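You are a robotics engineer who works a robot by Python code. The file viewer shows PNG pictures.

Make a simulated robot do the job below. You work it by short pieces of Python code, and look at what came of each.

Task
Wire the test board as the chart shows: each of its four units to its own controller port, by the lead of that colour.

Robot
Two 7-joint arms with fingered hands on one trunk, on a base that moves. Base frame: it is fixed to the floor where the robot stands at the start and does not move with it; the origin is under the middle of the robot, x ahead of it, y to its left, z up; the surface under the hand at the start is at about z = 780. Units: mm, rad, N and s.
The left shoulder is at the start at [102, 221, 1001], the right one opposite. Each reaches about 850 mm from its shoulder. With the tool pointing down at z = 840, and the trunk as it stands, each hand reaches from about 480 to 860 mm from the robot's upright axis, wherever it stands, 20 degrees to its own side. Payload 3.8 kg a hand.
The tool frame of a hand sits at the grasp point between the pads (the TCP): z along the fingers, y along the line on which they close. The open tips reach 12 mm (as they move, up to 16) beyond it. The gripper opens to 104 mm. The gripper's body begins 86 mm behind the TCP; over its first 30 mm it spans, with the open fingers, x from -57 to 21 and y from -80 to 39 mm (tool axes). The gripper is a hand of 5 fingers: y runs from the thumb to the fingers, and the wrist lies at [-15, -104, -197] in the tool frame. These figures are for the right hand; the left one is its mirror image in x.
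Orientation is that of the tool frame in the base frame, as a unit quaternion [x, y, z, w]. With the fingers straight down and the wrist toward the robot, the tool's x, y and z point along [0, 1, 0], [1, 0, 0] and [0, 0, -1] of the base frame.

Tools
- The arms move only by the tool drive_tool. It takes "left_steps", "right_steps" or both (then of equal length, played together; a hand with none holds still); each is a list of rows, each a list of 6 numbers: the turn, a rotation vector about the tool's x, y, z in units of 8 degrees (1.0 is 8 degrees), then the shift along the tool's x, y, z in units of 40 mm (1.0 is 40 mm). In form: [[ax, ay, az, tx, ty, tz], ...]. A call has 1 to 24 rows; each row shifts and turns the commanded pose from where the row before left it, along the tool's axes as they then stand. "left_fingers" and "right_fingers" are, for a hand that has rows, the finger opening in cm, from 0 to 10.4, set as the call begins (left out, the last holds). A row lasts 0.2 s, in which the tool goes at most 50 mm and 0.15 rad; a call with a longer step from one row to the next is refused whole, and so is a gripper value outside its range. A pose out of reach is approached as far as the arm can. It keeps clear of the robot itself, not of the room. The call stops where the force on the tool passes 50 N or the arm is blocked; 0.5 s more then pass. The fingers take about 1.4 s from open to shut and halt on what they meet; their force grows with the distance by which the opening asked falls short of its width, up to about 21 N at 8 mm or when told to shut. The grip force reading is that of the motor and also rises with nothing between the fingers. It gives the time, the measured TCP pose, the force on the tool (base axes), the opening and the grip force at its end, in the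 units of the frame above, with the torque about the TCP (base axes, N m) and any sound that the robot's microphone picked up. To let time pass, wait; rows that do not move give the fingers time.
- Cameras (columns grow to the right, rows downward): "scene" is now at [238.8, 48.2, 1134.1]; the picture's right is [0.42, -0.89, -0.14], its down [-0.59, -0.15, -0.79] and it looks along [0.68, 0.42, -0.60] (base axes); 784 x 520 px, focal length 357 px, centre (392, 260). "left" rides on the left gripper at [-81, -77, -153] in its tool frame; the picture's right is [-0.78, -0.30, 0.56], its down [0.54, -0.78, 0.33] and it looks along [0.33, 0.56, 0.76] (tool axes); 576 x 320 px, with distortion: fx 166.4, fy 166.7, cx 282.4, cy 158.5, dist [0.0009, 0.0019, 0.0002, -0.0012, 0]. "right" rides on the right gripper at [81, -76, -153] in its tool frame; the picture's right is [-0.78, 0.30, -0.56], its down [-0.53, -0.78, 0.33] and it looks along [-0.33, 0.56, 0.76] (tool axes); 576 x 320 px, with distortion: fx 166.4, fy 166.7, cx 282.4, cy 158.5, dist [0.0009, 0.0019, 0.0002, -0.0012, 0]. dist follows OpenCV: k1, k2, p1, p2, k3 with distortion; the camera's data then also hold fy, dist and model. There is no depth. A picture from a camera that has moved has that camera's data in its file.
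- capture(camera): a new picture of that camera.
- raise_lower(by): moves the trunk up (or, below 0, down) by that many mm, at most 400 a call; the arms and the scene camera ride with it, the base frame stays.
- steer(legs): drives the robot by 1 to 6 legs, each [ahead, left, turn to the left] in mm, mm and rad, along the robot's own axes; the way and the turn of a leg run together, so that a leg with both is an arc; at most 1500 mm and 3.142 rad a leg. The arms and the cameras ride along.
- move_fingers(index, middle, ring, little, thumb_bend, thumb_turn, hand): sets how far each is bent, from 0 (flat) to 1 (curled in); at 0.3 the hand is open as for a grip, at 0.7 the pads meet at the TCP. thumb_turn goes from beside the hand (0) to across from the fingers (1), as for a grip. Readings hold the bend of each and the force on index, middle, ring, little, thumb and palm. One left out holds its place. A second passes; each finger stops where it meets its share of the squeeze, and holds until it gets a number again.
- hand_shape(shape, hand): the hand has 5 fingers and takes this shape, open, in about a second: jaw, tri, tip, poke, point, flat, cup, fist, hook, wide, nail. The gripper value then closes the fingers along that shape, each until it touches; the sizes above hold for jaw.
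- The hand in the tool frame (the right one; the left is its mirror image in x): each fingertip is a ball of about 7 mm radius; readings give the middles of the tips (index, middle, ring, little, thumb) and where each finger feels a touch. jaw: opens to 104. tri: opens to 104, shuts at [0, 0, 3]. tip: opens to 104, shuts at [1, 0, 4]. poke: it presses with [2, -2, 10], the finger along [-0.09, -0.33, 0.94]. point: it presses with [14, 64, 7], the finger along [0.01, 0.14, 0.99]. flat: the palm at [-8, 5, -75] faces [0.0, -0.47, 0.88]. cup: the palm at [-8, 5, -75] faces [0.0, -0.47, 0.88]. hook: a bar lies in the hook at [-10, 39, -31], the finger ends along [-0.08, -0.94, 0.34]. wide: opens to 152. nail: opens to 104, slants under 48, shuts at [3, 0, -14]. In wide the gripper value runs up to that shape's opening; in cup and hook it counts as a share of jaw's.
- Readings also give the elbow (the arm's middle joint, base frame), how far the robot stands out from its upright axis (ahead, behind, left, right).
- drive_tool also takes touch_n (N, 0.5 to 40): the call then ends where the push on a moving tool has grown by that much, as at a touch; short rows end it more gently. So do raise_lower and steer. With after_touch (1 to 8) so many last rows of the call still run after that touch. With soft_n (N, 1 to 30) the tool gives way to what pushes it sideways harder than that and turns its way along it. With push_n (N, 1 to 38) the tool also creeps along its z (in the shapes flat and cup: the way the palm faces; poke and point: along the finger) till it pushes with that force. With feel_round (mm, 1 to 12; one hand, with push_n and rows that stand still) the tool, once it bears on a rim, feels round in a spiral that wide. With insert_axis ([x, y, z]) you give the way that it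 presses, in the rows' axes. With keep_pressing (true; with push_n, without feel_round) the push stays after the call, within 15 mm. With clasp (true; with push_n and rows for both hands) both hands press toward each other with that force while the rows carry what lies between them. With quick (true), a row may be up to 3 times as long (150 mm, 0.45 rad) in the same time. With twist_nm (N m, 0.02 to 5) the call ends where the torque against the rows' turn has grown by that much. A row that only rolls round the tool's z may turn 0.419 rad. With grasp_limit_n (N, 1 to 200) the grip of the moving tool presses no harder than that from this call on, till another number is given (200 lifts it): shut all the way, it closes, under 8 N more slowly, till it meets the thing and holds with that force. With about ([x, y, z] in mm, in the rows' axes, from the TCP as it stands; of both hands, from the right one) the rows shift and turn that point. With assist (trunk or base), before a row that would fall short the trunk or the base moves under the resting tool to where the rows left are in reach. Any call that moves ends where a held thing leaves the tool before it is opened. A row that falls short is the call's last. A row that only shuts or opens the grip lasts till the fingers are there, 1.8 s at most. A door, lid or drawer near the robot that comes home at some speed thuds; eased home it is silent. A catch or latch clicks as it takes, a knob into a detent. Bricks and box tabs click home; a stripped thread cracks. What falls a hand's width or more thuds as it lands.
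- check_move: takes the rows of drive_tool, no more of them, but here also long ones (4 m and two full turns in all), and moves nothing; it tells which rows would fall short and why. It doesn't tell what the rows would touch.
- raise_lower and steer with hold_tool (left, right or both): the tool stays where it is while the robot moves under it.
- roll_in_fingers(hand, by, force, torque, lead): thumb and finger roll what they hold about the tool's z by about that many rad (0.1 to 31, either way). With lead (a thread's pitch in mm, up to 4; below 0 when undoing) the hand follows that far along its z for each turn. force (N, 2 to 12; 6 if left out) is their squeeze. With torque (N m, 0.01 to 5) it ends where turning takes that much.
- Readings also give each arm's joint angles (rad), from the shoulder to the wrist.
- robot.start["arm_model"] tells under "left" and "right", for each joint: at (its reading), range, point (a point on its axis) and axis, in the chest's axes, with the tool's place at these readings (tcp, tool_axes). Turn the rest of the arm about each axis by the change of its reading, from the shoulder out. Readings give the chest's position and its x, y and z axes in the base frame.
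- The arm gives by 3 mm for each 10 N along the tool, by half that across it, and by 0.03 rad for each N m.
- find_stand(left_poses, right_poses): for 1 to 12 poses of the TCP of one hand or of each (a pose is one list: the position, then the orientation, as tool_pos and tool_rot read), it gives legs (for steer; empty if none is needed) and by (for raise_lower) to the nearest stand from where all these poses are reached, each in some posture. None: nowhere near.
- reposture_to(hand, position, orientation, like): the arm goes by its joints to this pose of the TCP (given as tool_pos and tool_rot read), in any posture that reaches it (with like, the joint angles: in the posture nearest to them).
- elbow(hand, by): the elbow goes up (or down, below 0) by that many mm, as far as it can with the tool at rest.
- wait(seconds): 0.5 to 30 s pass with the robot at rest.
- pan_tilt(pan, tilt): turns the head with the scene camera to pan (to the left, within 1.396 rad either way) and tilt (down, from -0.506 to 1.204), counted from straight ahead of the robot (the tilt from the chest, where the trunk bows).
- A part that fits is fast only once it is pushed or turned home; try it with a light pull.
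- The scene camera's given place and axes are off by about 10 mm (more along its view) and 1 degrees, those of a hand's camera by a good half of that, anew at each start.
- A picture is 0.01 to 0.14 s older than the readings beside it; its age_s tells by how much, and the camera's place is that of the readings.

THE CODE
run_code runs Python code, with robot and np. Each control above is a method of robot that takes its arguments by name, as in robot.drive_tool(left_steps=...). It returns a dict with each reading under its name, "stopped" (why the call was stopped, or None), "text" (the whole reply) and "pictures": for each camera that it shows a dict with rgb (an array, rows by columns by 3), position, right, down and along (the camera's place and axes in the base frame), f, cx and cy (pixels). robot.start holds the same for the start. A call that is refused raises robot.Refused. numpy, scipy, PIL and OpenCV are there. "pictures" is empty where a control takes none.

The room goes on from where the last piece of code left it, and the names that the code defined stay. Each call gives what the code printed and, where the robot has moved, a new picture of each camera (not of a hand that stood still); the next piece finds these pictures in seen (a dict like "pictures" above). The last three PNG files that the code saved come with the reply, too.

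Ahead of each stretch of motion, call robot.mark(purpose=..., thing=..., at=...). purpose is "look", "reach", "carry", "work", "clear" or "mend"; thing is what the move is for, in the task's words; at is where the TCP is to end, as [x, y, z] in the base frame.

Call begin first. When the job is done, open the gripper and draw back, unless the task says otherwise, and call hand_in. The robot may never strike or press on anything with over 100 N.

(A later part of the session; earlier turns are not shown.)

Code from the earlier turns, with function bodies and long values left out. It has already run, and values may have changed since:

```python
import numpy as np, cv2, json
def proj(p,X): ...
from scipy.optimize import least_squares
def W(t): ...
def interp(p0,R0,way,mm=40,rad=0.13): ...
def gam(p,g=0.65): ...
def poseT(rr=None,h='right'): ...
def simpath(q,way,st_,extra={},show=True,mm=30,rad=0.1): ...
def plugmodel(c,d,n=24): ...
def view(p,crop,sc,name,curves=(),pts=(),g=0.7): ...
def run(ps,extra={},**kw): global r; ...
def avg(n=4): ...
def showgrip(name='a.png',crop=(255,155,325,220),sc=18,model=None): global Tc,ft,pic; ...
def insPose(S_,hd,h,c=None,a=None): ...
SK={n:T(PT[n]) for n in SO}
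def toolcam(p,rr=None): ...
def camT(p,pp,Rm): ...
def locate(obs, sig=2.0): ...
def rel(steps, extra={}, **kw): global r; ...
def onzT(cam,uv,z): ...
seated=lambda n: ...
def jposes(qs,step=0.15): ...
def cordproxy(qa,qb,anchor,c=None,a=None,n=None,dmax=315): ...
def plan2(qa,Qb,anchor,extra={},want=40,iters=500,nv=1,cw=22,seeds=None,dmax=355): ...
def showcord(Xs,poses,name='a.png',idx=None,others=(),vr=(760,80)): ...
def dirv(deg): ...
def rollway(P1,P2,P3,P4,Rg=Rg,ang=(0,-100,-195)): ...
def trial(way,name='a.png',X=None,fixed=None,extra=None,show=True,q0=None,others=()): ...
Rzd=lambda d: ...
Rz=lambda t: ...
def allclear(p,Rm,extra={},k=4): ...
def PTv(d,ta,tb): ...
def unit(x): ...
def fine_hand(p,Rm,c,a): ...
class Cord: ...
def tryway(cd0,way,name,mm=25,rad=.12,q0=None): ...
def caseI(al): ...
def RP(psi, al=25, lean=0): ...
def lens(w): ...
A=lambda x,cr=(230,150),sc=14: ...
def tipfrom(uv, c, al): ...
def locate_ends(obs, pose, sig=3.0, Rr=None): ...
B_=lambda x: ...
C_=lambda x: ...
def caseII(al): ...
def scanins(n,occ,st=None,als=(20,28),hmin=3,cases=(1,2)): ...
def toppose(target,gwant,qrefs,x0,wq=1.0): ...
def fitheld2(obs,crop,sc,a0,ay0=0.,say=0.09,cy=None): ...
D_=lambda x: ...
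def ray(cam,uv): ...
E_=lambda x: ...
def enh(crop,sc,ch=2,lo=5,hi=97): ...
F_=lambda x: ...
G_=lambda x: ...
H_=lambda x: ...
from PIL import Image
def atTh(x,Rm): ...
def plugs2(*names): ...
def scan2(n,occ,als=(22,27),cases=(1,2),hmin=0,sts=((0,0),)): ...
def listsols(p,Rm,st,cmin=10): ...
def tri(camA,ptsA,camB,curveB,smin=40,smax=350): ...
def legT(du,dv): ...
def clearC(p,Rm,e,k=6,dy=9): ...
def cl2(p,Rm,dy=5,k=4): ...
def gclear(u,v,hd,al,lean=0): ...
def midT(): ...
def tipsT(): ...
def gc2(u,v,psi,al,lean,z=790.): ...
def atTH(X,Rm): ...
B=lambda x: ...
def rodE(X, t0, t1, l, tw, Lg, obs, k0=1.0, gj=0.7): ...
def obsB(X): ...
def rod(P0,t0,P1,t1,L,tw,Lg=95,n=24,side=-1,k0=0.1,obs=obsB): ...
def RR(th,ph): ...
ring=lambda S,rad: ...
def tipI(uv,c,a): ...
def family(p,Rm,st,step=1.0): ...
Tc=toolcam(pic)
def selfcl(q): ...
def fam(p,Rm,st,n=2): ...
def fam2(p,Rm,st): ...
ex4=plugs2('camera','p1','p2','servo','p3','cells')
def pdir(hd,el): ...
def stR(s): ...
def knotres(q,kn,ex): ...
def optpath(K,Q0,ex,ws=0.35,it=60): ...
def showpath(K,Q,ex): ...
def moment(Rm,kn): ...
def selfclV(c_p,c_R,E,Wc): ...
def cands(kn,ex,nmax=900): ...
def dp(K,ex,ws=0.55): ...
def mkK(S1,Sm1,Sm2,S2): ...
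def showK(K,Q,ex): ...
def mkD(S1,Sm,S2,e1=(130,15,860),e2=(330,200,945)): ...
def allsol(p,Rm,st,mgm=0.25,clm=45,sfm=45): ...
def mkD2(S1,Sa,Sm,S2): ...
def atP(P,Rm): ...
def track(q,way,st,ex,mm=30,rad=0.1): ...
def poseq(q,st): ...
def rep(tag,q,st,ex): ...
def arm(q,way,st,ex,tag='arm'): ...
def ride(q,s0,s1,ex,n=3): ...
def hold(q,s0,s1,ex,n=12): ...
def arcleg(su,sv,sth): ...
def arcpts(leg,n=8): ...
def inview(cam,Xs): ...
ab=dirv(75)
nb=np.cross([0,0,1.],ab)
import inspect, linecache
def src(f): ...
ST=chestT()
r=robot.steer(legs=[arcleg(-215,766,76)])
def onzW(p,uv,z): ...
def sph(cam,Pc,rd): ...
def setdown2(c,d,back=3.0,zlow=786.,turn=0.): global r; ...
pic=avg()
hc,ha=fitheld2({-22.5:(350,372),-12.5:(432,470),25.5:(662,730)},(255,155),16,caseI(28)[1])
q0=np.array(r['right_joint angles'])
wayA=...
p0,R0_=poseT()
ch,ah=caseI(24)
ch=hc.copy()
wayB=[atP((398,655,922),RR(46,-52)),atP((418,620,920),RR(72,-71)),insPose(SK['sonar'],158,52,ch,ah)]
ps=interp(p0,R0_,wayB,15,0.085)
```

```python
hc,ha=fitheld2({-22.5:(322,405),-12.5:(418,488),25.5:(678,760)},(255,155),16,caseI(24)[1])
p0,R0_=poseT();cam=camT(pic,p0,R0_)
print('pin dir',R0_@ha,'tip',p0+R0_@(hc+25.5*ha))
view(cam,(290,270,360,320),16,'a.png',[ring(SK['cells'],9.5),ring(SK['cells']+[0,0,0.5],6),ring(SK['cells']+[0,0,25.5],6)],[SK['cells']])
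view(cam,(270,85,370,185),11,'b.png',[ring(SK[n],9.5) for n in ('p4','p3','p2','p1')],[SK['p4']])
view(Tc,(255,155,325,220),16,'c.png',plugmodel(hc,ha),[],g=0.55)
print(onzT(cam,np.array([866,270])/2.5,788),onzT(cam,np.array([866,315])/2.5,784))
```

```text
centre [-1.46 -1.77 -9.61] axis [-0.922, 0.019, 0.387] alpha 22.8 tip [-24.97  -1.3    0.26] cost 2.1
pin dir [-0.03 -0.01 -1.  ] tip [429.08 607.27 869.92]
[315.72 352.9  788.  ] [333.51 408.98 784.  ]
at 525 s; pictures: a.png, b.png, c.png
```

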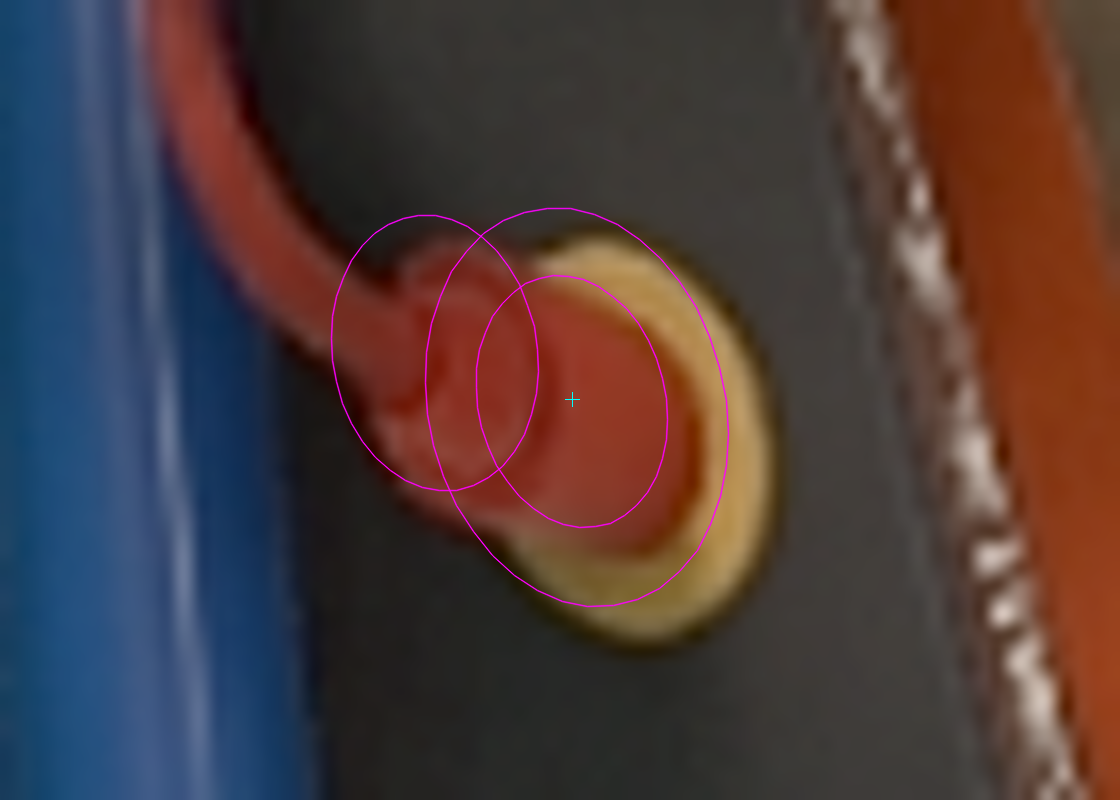

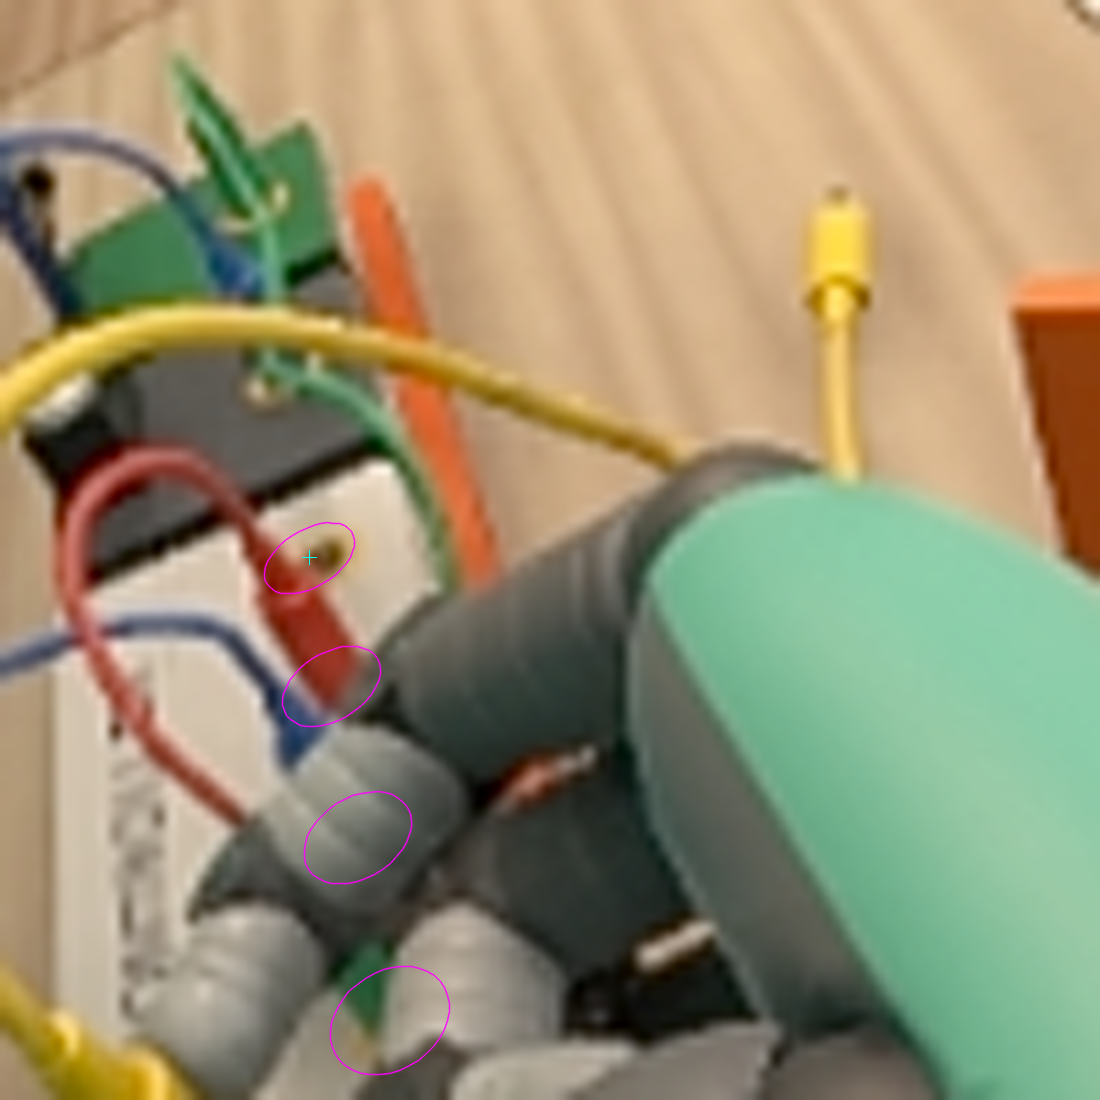

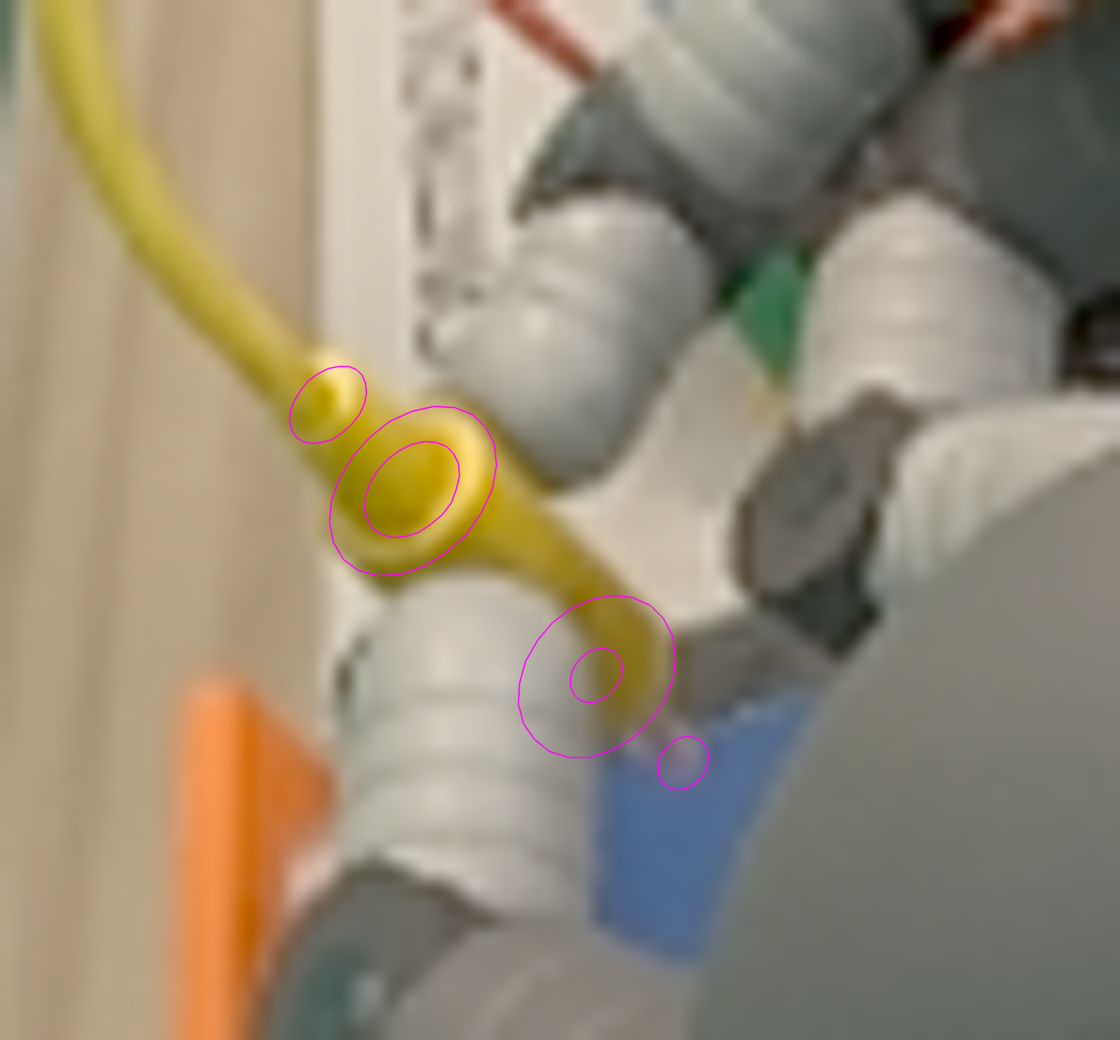

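```python
pt,Rt=locate({'cells':A((616,431),(290,270),16),'p4':A((327,553),(270,85),11)},sig=2)
p0,R0_=poseT();off=pt-p0
pg,Rg=insPose(SK['sonar'],159,9)
print(allclear(pg,Rg,ex4,5));print(allclear(*insPose(SK['sonar'],159,-6),ex4,5))
dR=Rt@R0_.T
way=[(pg-off+[0,0,22],dR.T@Rg),(pg-off,dR.T@Rg)]
ps=interp(p0,R0_,way[:1],7,0.05)+interp(*way[0],way[1:],4.5,0.05)
run(ps,ex4,touch_n=3)
showgrip('a.png',(255,160,335,240),13,model=(hc,ha))
p0,R0_=poseT();cam=camT(pic,p0+off,dR@R0_)
view(cam,(270,180,330,240),18,'b.png',[ring(SK['sonar'],9.5),ring(SK['sonar'],2.3)],[],g=0.55)
```

```text
shift [ 2.75 -1.64 -0.35 -0.25 -0.81  3.16] res [ 0.03 -0.07 -0.2   0.15]
[(14.5, 'scanbody', 15), (15.4, 'rl_cells', 4), (19.7, 'fcells', 3), (20.0, 'board', 10), (22.7, 'scanor', 13)]
[(10.8, 'board', 10), (12.0, 'rl_cells', 4), (12.7, 'scanbody', 15), (13.0, 'pl_cells', 4), (13.2, 'fcells', 3)]
stop: None t 527.4 tcpT [436.07 600.93 853.  ] z-axis [0.86, -0.33, -0.39] F [-0.02 -0.1  -0.2 ] w 6.0 grip 3.5 [2.7, 0.0, 0.0, 0.1, 2.6, 0.0]
   q [-0.925, 1.927, -0.517, 1.845, -2.037, 1.306, 1.405] elbow [ 298.8   753.29 1249.5 ] armcl 74 hand 15 ('scanbody', 15) chest [-217.2   755.18 1224.3 ]
   ['stops so far: 1']
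   pinch [424.31 606.32 860.97] err [ 1.16 -0.99 -0.08] rot 0.006
tips [  3.6   8.5 -14. ] [  1.4 -13.4 -14.7] dist 22.0 {'right_touch': [[3.1, 3.4, -10.9], None, None, None, [2.1, -7.4, -11.1]]}
at 527 s; pictures: scene, right, a.png, b.png
```

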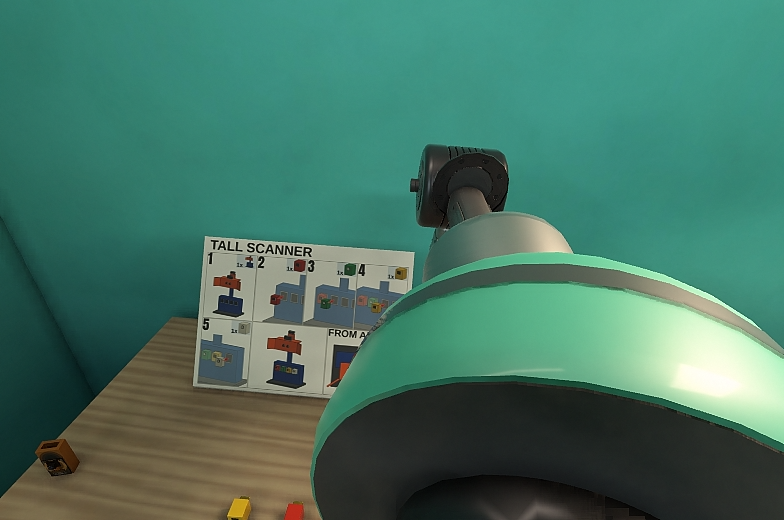

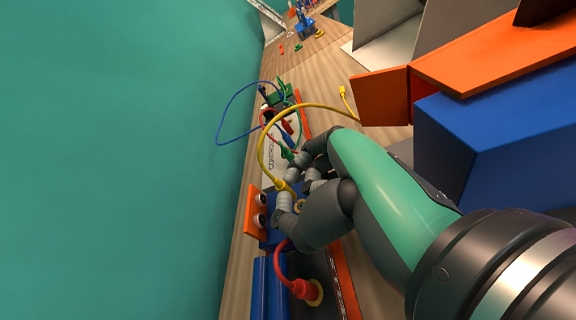

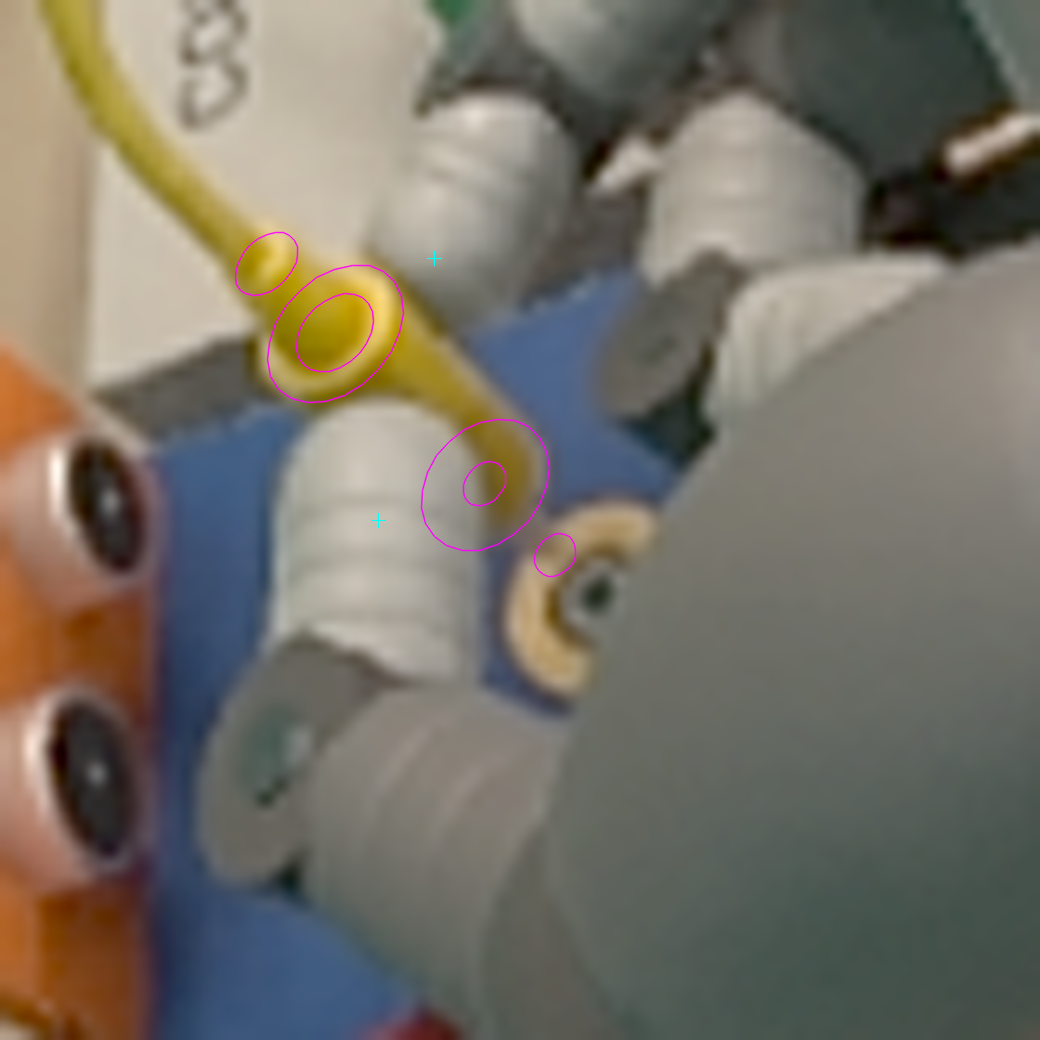

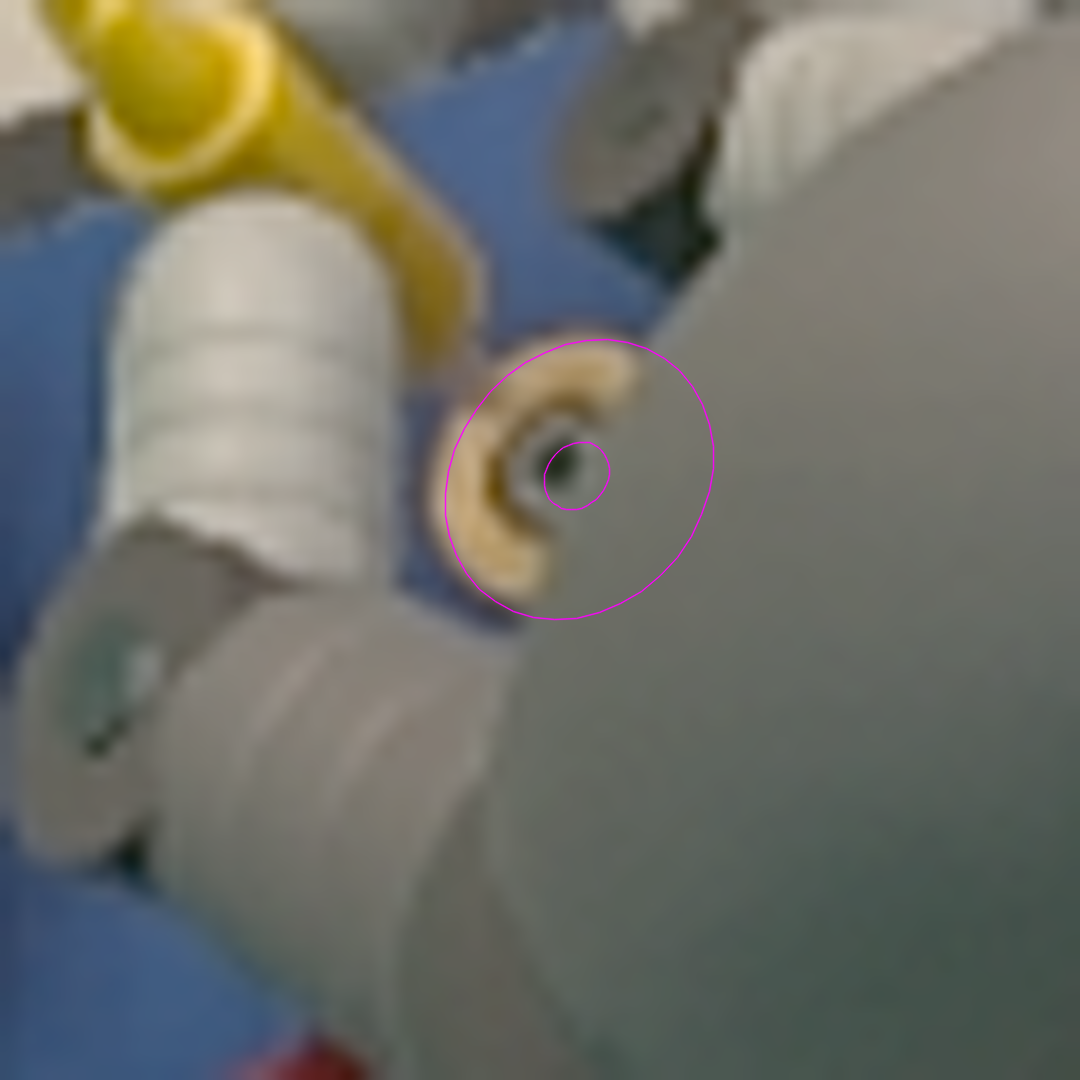

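```python
hc2,ha2=fitheld2({-22.5:(260,265),-12.5:(331,333),25.5:(549,552)},(255,160),13,ha)
view(cam,(280,265,340,315),18,'a.png',[ring(SK['cells'],9.5),ring(SK['cells']+[0,0,0.5],6)],[SK['cells']])
pt,Rt=locate({'sonar':A((562,463),(270,180),18)},sig=2)
tp=tipI(A((549,552),(255,160),13),hc2,ha2)
print('tip',pt+Rt@tp,'err',SK['sonar']-(pt+Rt@tp),'pin',Rt@ha2)
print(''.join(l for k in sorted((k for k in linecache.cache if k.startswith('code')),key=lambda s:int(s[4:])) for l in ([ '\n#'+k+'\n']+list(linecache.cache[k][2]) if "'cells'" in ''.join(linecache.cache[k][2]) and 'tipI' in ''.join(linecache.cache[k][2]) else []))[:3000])
```

```text
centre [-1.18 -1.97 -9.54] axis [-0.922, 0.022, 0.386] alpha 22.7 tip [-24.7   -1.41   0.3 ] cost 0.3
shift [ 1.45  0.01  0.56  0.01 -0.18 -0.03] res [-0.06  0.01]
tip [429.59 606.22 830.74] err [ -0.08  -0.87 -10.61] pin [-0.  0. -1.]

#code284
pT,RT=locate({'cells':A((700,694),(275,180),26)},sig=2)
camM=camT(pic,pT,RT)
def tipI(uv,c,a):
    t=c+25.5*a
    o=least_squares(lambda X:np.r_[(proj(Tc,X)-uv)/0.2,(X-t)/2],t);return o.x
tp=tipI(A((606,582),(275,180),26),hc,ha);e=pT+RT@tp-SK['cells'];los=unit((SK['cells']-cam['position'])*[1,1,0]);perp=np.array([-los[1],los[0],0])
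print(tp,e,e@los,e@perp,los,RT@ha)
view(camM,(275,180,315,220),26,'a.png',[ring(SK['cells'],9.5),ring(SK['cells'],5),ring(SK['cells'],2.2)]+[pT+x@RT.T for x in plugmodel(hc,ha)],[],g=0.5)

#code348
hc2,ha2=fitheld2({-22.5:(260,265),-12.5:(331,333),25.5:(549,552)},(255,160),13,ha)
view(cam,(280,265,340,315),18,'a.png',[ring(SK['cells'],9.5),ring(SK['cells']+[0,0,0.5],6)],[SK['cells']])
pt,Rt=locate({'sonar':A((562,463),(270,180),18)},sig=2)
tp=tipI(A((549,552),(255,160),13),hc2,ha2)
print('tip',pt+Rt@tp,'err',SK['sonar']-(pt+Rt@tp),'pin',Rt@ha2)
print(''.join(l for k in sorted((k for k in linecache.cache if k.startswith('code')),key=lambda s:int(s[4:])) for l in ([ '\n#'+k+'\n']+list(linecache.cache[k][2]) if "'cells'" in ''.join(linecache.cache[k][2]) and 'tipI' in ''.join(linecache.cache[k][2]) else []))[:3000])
at 527 s; pictures: a.png
```

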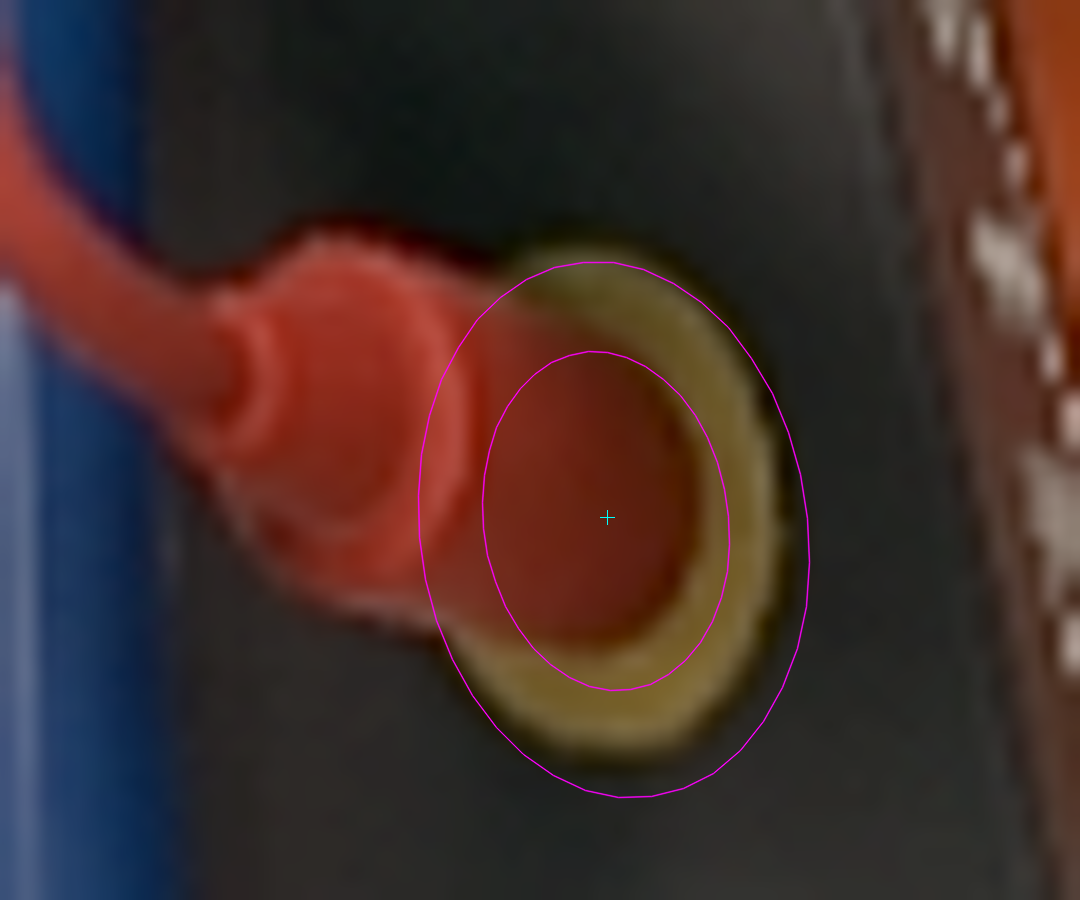

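```python
hc,ha=hc2,ha2
pt,Rt=locate({'sonar':A((562,463),(270,180),18),'cells':A((583,489),(280,265),18)},sig=2)
e=SK['sonar']-(pt+Rt@tp);print('err',e,'pin',Rt@ha)
los=unit((SK['sonar']-cam['position'])*[1,1,0]);print(los)
robot.mark(purpose='work',thing='yellow plug into SONAR',at=[float(x) for x in W(poseT()[0]+[0,0,-22])])
n=int(round(-e[2]-4))
rel([(e[0]/2,e[1]/2,-2)]*2+[(0,0,-1)]*(n+5),ex4,touch_n=2.5)
showgrip('a.png',(255,160,325,225),16,model=(hc,ha))
```

```text
shift [ 1.64 -0.55 -0.29 -0.41 -0.23  1.09] res [-0.17  0.11  0.09 -0.06]
err [-0.26 -0.29 -9.75] pin [-0.  0. -1.]
[ 0.56 -0.83 -0.  ]
stop: None t 530.5 tcpT [436.16 601.94 838.7 ] z-axis [0.86, -0.34, -0.39] F [ 0.67 -0.23  2.5 ] w 5.9 grip 7.2 [4.3, 0.0, 0.0, 0.1, 4.6, 0.0]
   q [-0.82, 1.78, -0.524, 1.799, -2.138, 1.415, 1.344] elbow [ 301.36  720.3  1229.6 ] armcl 71 hand 11 ('rl_cells', 4) chest [-217.56  755.97 1224.1 ]
   ['stops so far: 1']
   moved [  0.09   1.   -14.3 ] tip z 815.4 touch [[0.9, 3.9, -9.5], None, None, None, [1.0, -7.8, -9.8]]
tips [  3.6   8.5 -14. ] [  2.7 -13.7 -14.2] dist 22.2 {'right_touch': [[0.9, 3.9, -9.5], None, None, None, [1.0, -7.8, -9.8]]}
at 530 s; pictures: scene, right, a.png
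```

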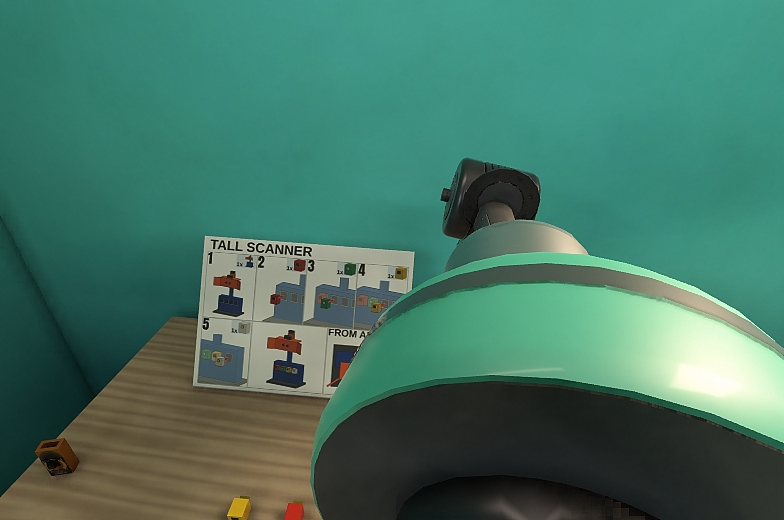

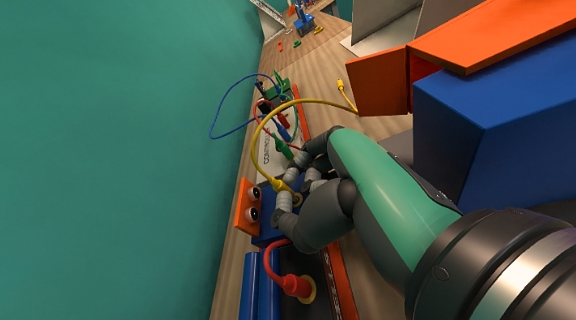

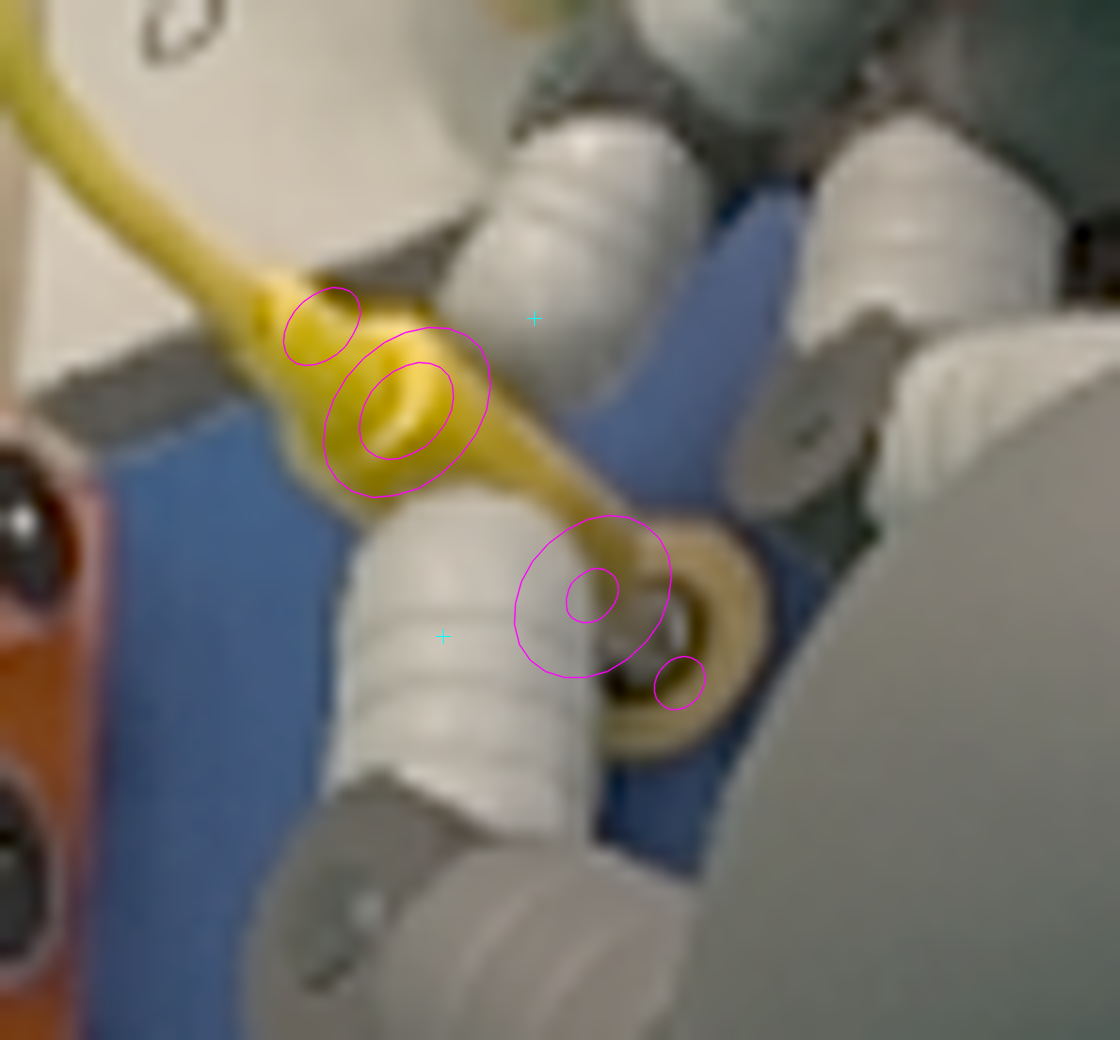

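```python
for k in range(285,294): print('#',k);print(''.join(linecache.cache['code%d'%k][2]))
pic=avg(6);Tc=toolcam(pic)
view(Tc,(268,172,312,216),24,'a.png',[],[],g=0.5)
```

```text
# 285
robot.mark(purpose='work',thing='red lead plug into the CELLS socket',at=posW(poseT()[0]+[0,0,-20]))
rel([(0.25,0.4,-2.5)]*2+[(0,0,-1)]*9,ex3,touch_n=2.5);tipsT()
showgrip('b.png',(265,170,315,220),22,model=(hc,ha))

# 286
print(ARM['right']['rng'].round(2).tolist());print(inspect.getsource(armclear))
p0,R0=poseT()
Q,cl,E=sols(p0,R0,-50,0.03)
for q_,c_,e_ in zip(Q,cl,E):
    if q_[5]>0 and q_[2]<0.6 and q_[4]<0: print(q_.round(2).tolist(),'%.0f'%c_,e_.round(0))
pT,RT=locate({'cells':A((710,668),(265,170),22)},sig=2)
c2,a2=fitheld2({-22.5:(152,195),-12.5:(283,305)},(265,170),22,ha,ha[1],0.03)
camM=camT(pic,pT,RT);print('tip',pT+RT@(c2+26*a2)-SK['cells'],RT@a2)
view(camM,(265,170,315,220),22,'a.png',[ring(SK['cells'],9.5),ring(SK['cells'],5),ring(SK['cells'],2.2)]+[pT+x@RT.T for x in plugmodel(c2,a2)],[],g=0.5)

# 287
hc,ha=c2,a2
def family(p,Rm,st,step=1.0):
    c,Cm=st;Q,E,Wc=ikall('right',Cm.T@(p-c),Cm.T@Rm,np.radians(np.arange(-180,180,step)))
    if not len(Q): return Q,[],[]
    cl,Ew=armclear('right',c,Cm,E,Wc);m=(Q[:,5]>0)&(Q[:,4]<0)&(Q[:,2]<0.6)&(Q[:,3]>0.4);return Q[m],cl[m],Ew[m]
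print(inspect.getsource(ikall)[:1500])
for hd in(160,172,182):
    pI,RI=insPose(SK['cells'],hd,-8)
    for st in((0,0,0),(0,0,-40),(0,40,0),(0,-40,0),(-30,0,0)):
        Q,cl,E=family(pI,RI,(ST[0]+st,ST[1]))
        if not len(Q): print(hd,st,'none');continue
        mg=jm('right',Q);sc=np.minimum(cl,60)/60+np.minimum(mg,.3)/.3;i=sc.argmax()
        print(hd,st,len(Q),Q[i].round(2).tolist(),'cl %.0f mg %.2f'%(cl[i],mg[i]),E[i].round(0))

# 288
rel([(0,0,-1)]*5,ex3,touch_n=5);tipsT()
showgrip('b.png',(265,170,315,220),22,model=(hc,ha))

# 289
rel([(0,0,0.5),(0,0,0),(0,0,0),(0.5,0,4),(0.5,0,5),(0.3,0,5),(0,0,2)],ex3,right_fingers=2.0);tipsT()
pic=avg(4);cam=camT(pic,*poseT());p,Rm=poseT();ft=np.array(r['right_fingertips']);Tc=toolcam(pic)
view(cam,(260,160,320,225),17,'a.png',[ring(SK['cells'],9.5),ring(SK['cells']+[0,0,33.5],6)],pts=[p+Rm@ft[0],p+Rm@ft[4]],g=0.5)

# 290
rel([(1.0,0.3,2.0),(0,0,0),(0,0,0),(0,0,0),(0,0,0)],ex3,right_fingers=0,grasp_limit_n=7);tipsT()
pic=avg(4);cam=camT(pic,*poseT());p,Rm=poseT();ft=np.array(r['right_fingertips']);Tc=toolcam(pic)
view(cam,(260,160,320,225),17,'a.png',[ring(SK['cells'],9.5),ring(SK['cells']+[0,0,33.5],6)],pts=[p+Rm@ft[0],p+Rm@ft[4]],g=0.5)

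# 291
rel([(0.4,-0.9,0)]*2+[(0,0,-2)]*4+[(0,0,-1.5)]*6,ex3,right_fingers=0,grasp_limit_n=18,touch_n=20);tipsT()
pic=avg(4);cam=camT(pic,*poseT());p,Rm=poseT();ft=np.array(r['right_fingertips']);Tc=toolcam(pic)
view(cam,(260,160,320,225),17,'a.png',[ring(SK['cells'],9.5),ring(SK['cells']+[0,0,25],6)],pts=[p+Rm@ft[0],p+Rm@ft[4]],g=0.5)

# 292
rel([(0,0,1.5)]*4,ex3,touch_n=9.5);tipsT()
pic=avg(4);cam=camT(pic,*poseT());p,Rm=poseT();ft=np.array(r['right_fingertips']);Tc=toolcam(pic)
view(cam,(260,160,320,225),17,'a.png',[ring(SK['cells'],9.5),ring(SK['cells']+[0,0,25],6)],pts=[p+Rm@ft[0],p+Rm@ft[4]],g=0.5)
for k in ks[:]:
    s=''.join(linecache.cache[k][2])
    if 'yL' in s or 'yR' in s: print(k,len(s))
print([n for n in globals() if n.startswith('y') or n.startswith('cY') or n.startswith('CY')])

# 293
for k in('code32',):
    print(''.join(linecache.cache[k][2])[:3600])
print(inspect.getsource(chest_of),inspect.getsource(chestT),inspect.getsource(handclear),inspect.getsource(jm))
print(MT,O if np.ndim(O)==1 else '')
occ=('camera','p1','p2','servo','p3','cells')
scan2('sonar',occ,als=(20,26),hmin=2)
at 530 s; pictures: a.png
```

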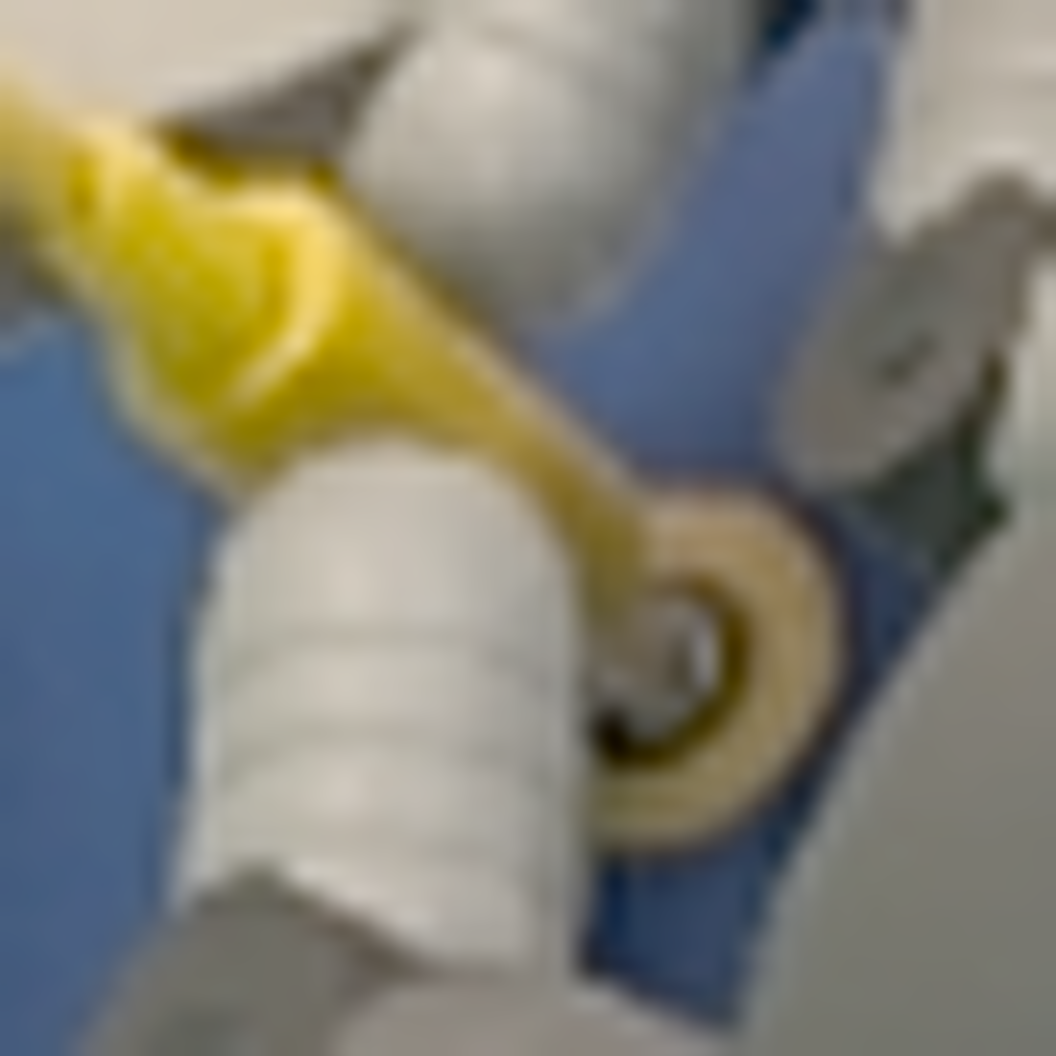

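```python
pT,RT=locate({'sonar':A((665,668),(268,172),24)},sig=2)
c2,a2=fitheld2({-22.5:(78,190),-12.5:(213,308)},(268,172),24,ha,ha[1],0.03)
camM=camT(pic,pT,RT);print('tip',pT+RT@(c2+26*a2)-SK['sonar'],RT@a2)
view(camM,(268,172,312,216),24,'a.png',[ring(SK['sonar'],9.5),ring(SK['sonar'],5),ring(SK['sonar'],2.2)]+[pT+x@RT.T for x in plugmodel(c2,a2)],[],g=0.5)
# alternative: tip known to be in the socket's mouth, fit lean and depth
def leanfit(cam,S,obs,crop,sc):
    def f(x):
        a=unit(np.array([x[0],x[1],1.]));return np.r_[np.ravel([(proj(cam,S+a*(25.5-s_-x[2]))-A(uv,crop,sc))/0.3 for s_,uv in obs.items()]),x[0]/0.15,x[1]/0.15]
    o=least_squares(f,[0,0,2.]);print('lean',o.x[:2].round(3).tolist(),'depth %.1f'%o.x[2],'res',o.fun.round(1));return o.x
leanfit(camM,SK['sonar'],{-22.5:(78,190),-12.5:(213,308)},(268,172),24)
```

```text
shift [ 1.18 -0.29  0.7  -0.01 -0.07 -0.01] res [-0.05 -0.01]
centre [ 1.44 -2.36 -9.24] axis [-0.949, 0.037, 0.312] alpha 18.2 tip [-22.77  -1.41  -1.28] cost 2.1
tip [-0.79  1.8  -1.68] [-0.08  0.02 -1.  ]
lean [0.038, 0.059] depth -0.5 res [-0.3  0.3  0.4 -0.4  0.3  0.4]
at 530 s; pictures: a.png
```

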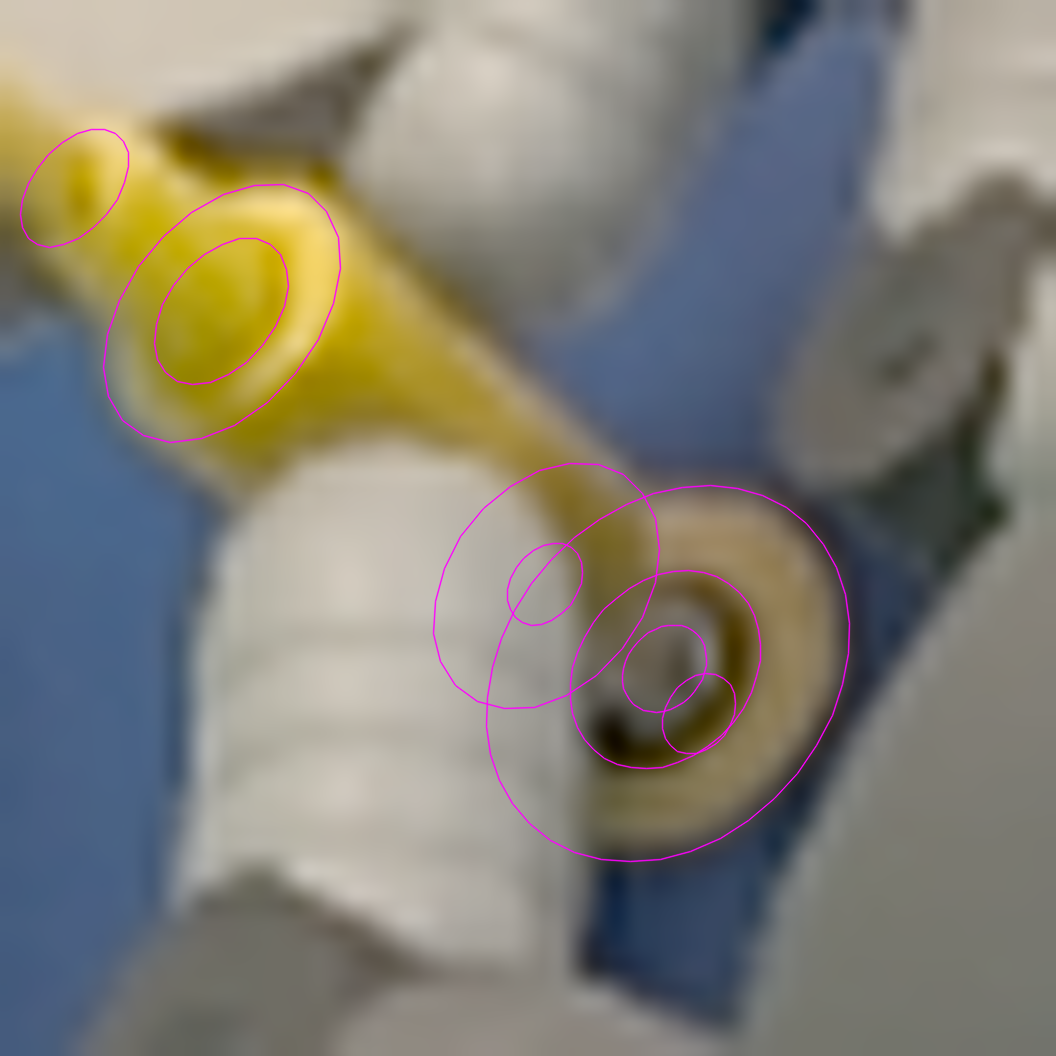

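```python
rel([(-0.4,0,-1)]*2+[(0,0,-1)]*3,ex4,touch_n=5);tipsT()
pic=avg(6);Tc=toolcam(pic)
view(Tc,(262,168,312,216),21,'a.png',[],[],g=0.5)
```

```text
stop: None t 531.8 tcpT [433.89 601.77 834.9 ] z-axis [0.86, -0.34, -0.39] F [-0.57  0.72  3.6 ] w 4.7 grip 7.6 [7.2, 0.1, 0.1, 0.0, 6.8, 0.0]
   q [-0.826, 1.751, -0.503, 1.789, -2.155, 1.435, 1.337] elbow [ 297.02  717.38 1225.7 ] armcl 68 hand 11 ('board', 9) chest [-218.05  756.06 1224.1 ]
   ['stops so far: 1']
   moved [-2.27 -0.17 -3.8 ] tip z 811.5 touch [[6.9, 2.7, -7.4], None, None, None, [7.7, -9.0, -6.0]]
   index [419.95 598.76 844.34] thumb [426.79 617.9  844.37] touch [[428.9, 600.6, 844.1], None, None, None, [434.8, 610.9, 844.5]]
at 532 s; pictures: scene, right, a.png
```

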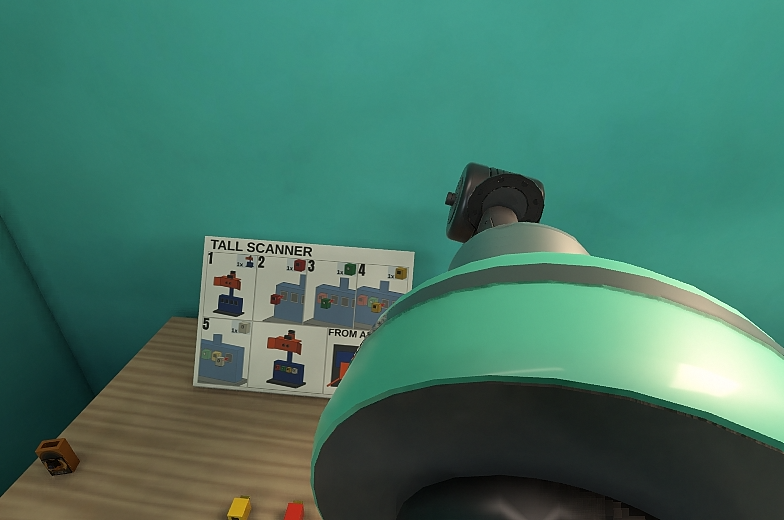

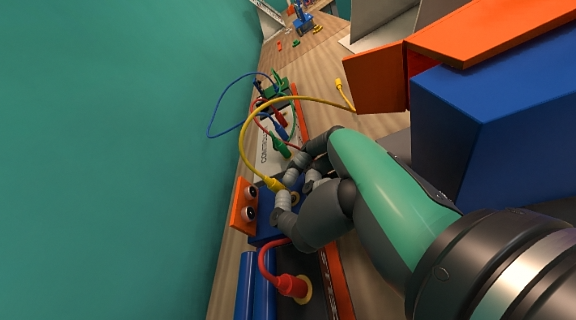

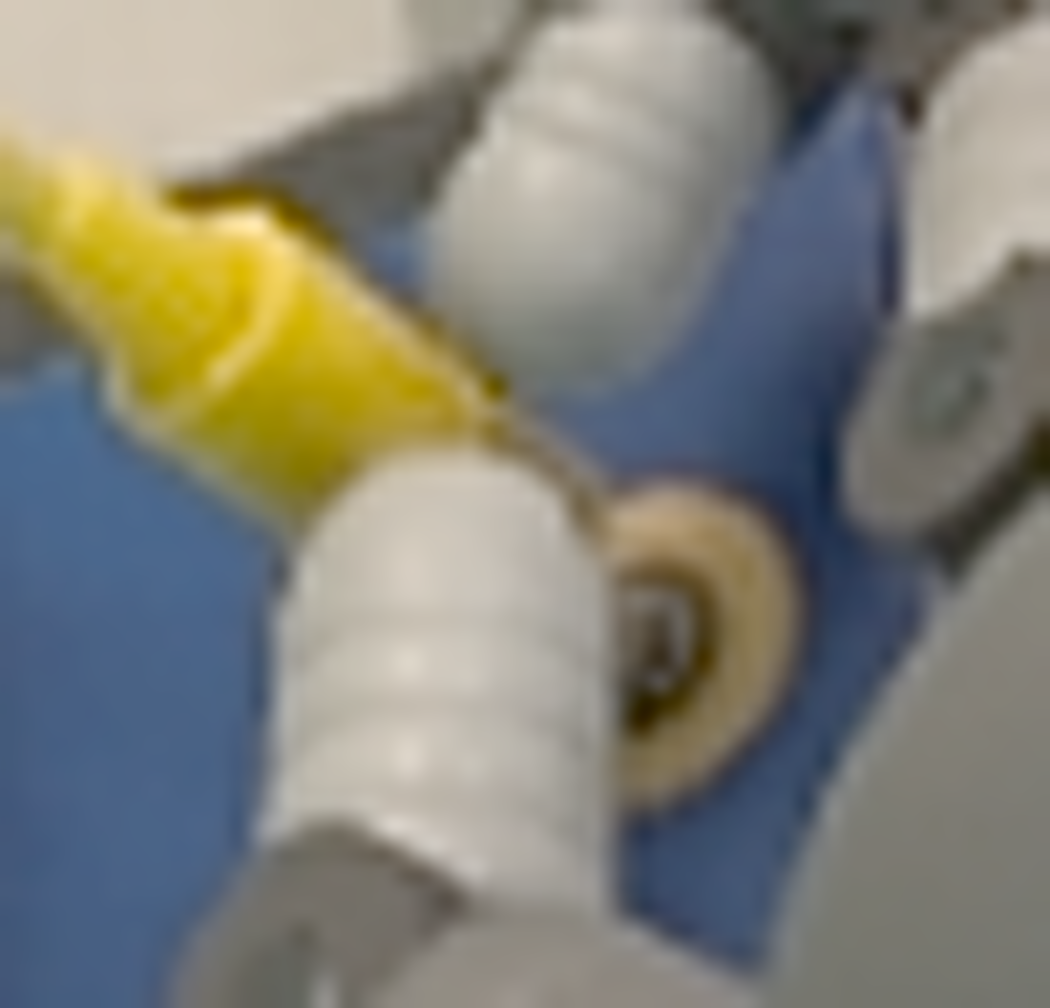

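```python
p0,R0_=poseT();cam=camT(pic,p0+[1.2,-0.4,0],R0_)
view(cam,(262,168,312,216),21,'a.png',[ring(SK['sonar'],9.5),ring(SK['sonar'],5),ring(SK['sonar'],2.2)],[],g=0.5)
view(cam,(262,262,322,312),18,'b.png',[ring(SK['cells'],9.5),ring(SK['cells']+[0,0,0.5],6)],[SK['cells']])
print(r['text'][r['text'].index('right_tool_pos'):r['text'].index('right_joint')])
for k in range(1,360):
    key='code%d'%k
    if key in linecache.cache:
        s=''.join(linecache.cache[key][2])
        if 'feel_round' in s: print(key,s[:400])
```

```text
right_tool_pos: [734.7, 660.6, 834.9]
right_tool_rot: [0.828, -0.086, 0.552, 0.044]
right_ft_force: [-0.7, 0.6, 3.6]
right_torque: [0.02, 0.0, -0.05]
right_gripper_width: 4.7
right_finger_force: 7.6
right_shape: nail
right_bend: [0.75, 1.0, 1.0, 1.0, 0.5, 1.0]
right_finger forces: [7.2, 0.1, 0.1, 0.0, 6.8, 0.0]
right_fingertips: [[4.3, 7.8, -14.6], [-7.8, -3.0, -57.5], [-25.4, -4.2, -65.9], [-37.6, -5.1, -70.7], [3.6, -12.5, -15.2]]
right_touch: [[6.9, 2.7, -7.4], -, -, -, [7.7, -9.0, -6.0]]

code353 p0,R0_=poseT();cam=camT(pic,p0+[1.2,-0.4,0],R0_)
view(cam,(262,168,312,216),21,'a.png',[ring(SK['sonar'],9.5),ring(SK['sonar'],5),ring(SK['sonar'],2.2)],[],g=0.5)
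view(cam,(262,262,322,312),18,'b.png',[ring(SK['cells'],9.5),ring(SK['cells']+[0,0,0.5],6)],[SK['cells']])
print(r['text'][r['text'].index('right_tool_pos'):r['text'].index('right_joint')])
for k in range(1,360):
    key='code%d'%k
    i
at 532 s; pictures: a.png, b.png
```

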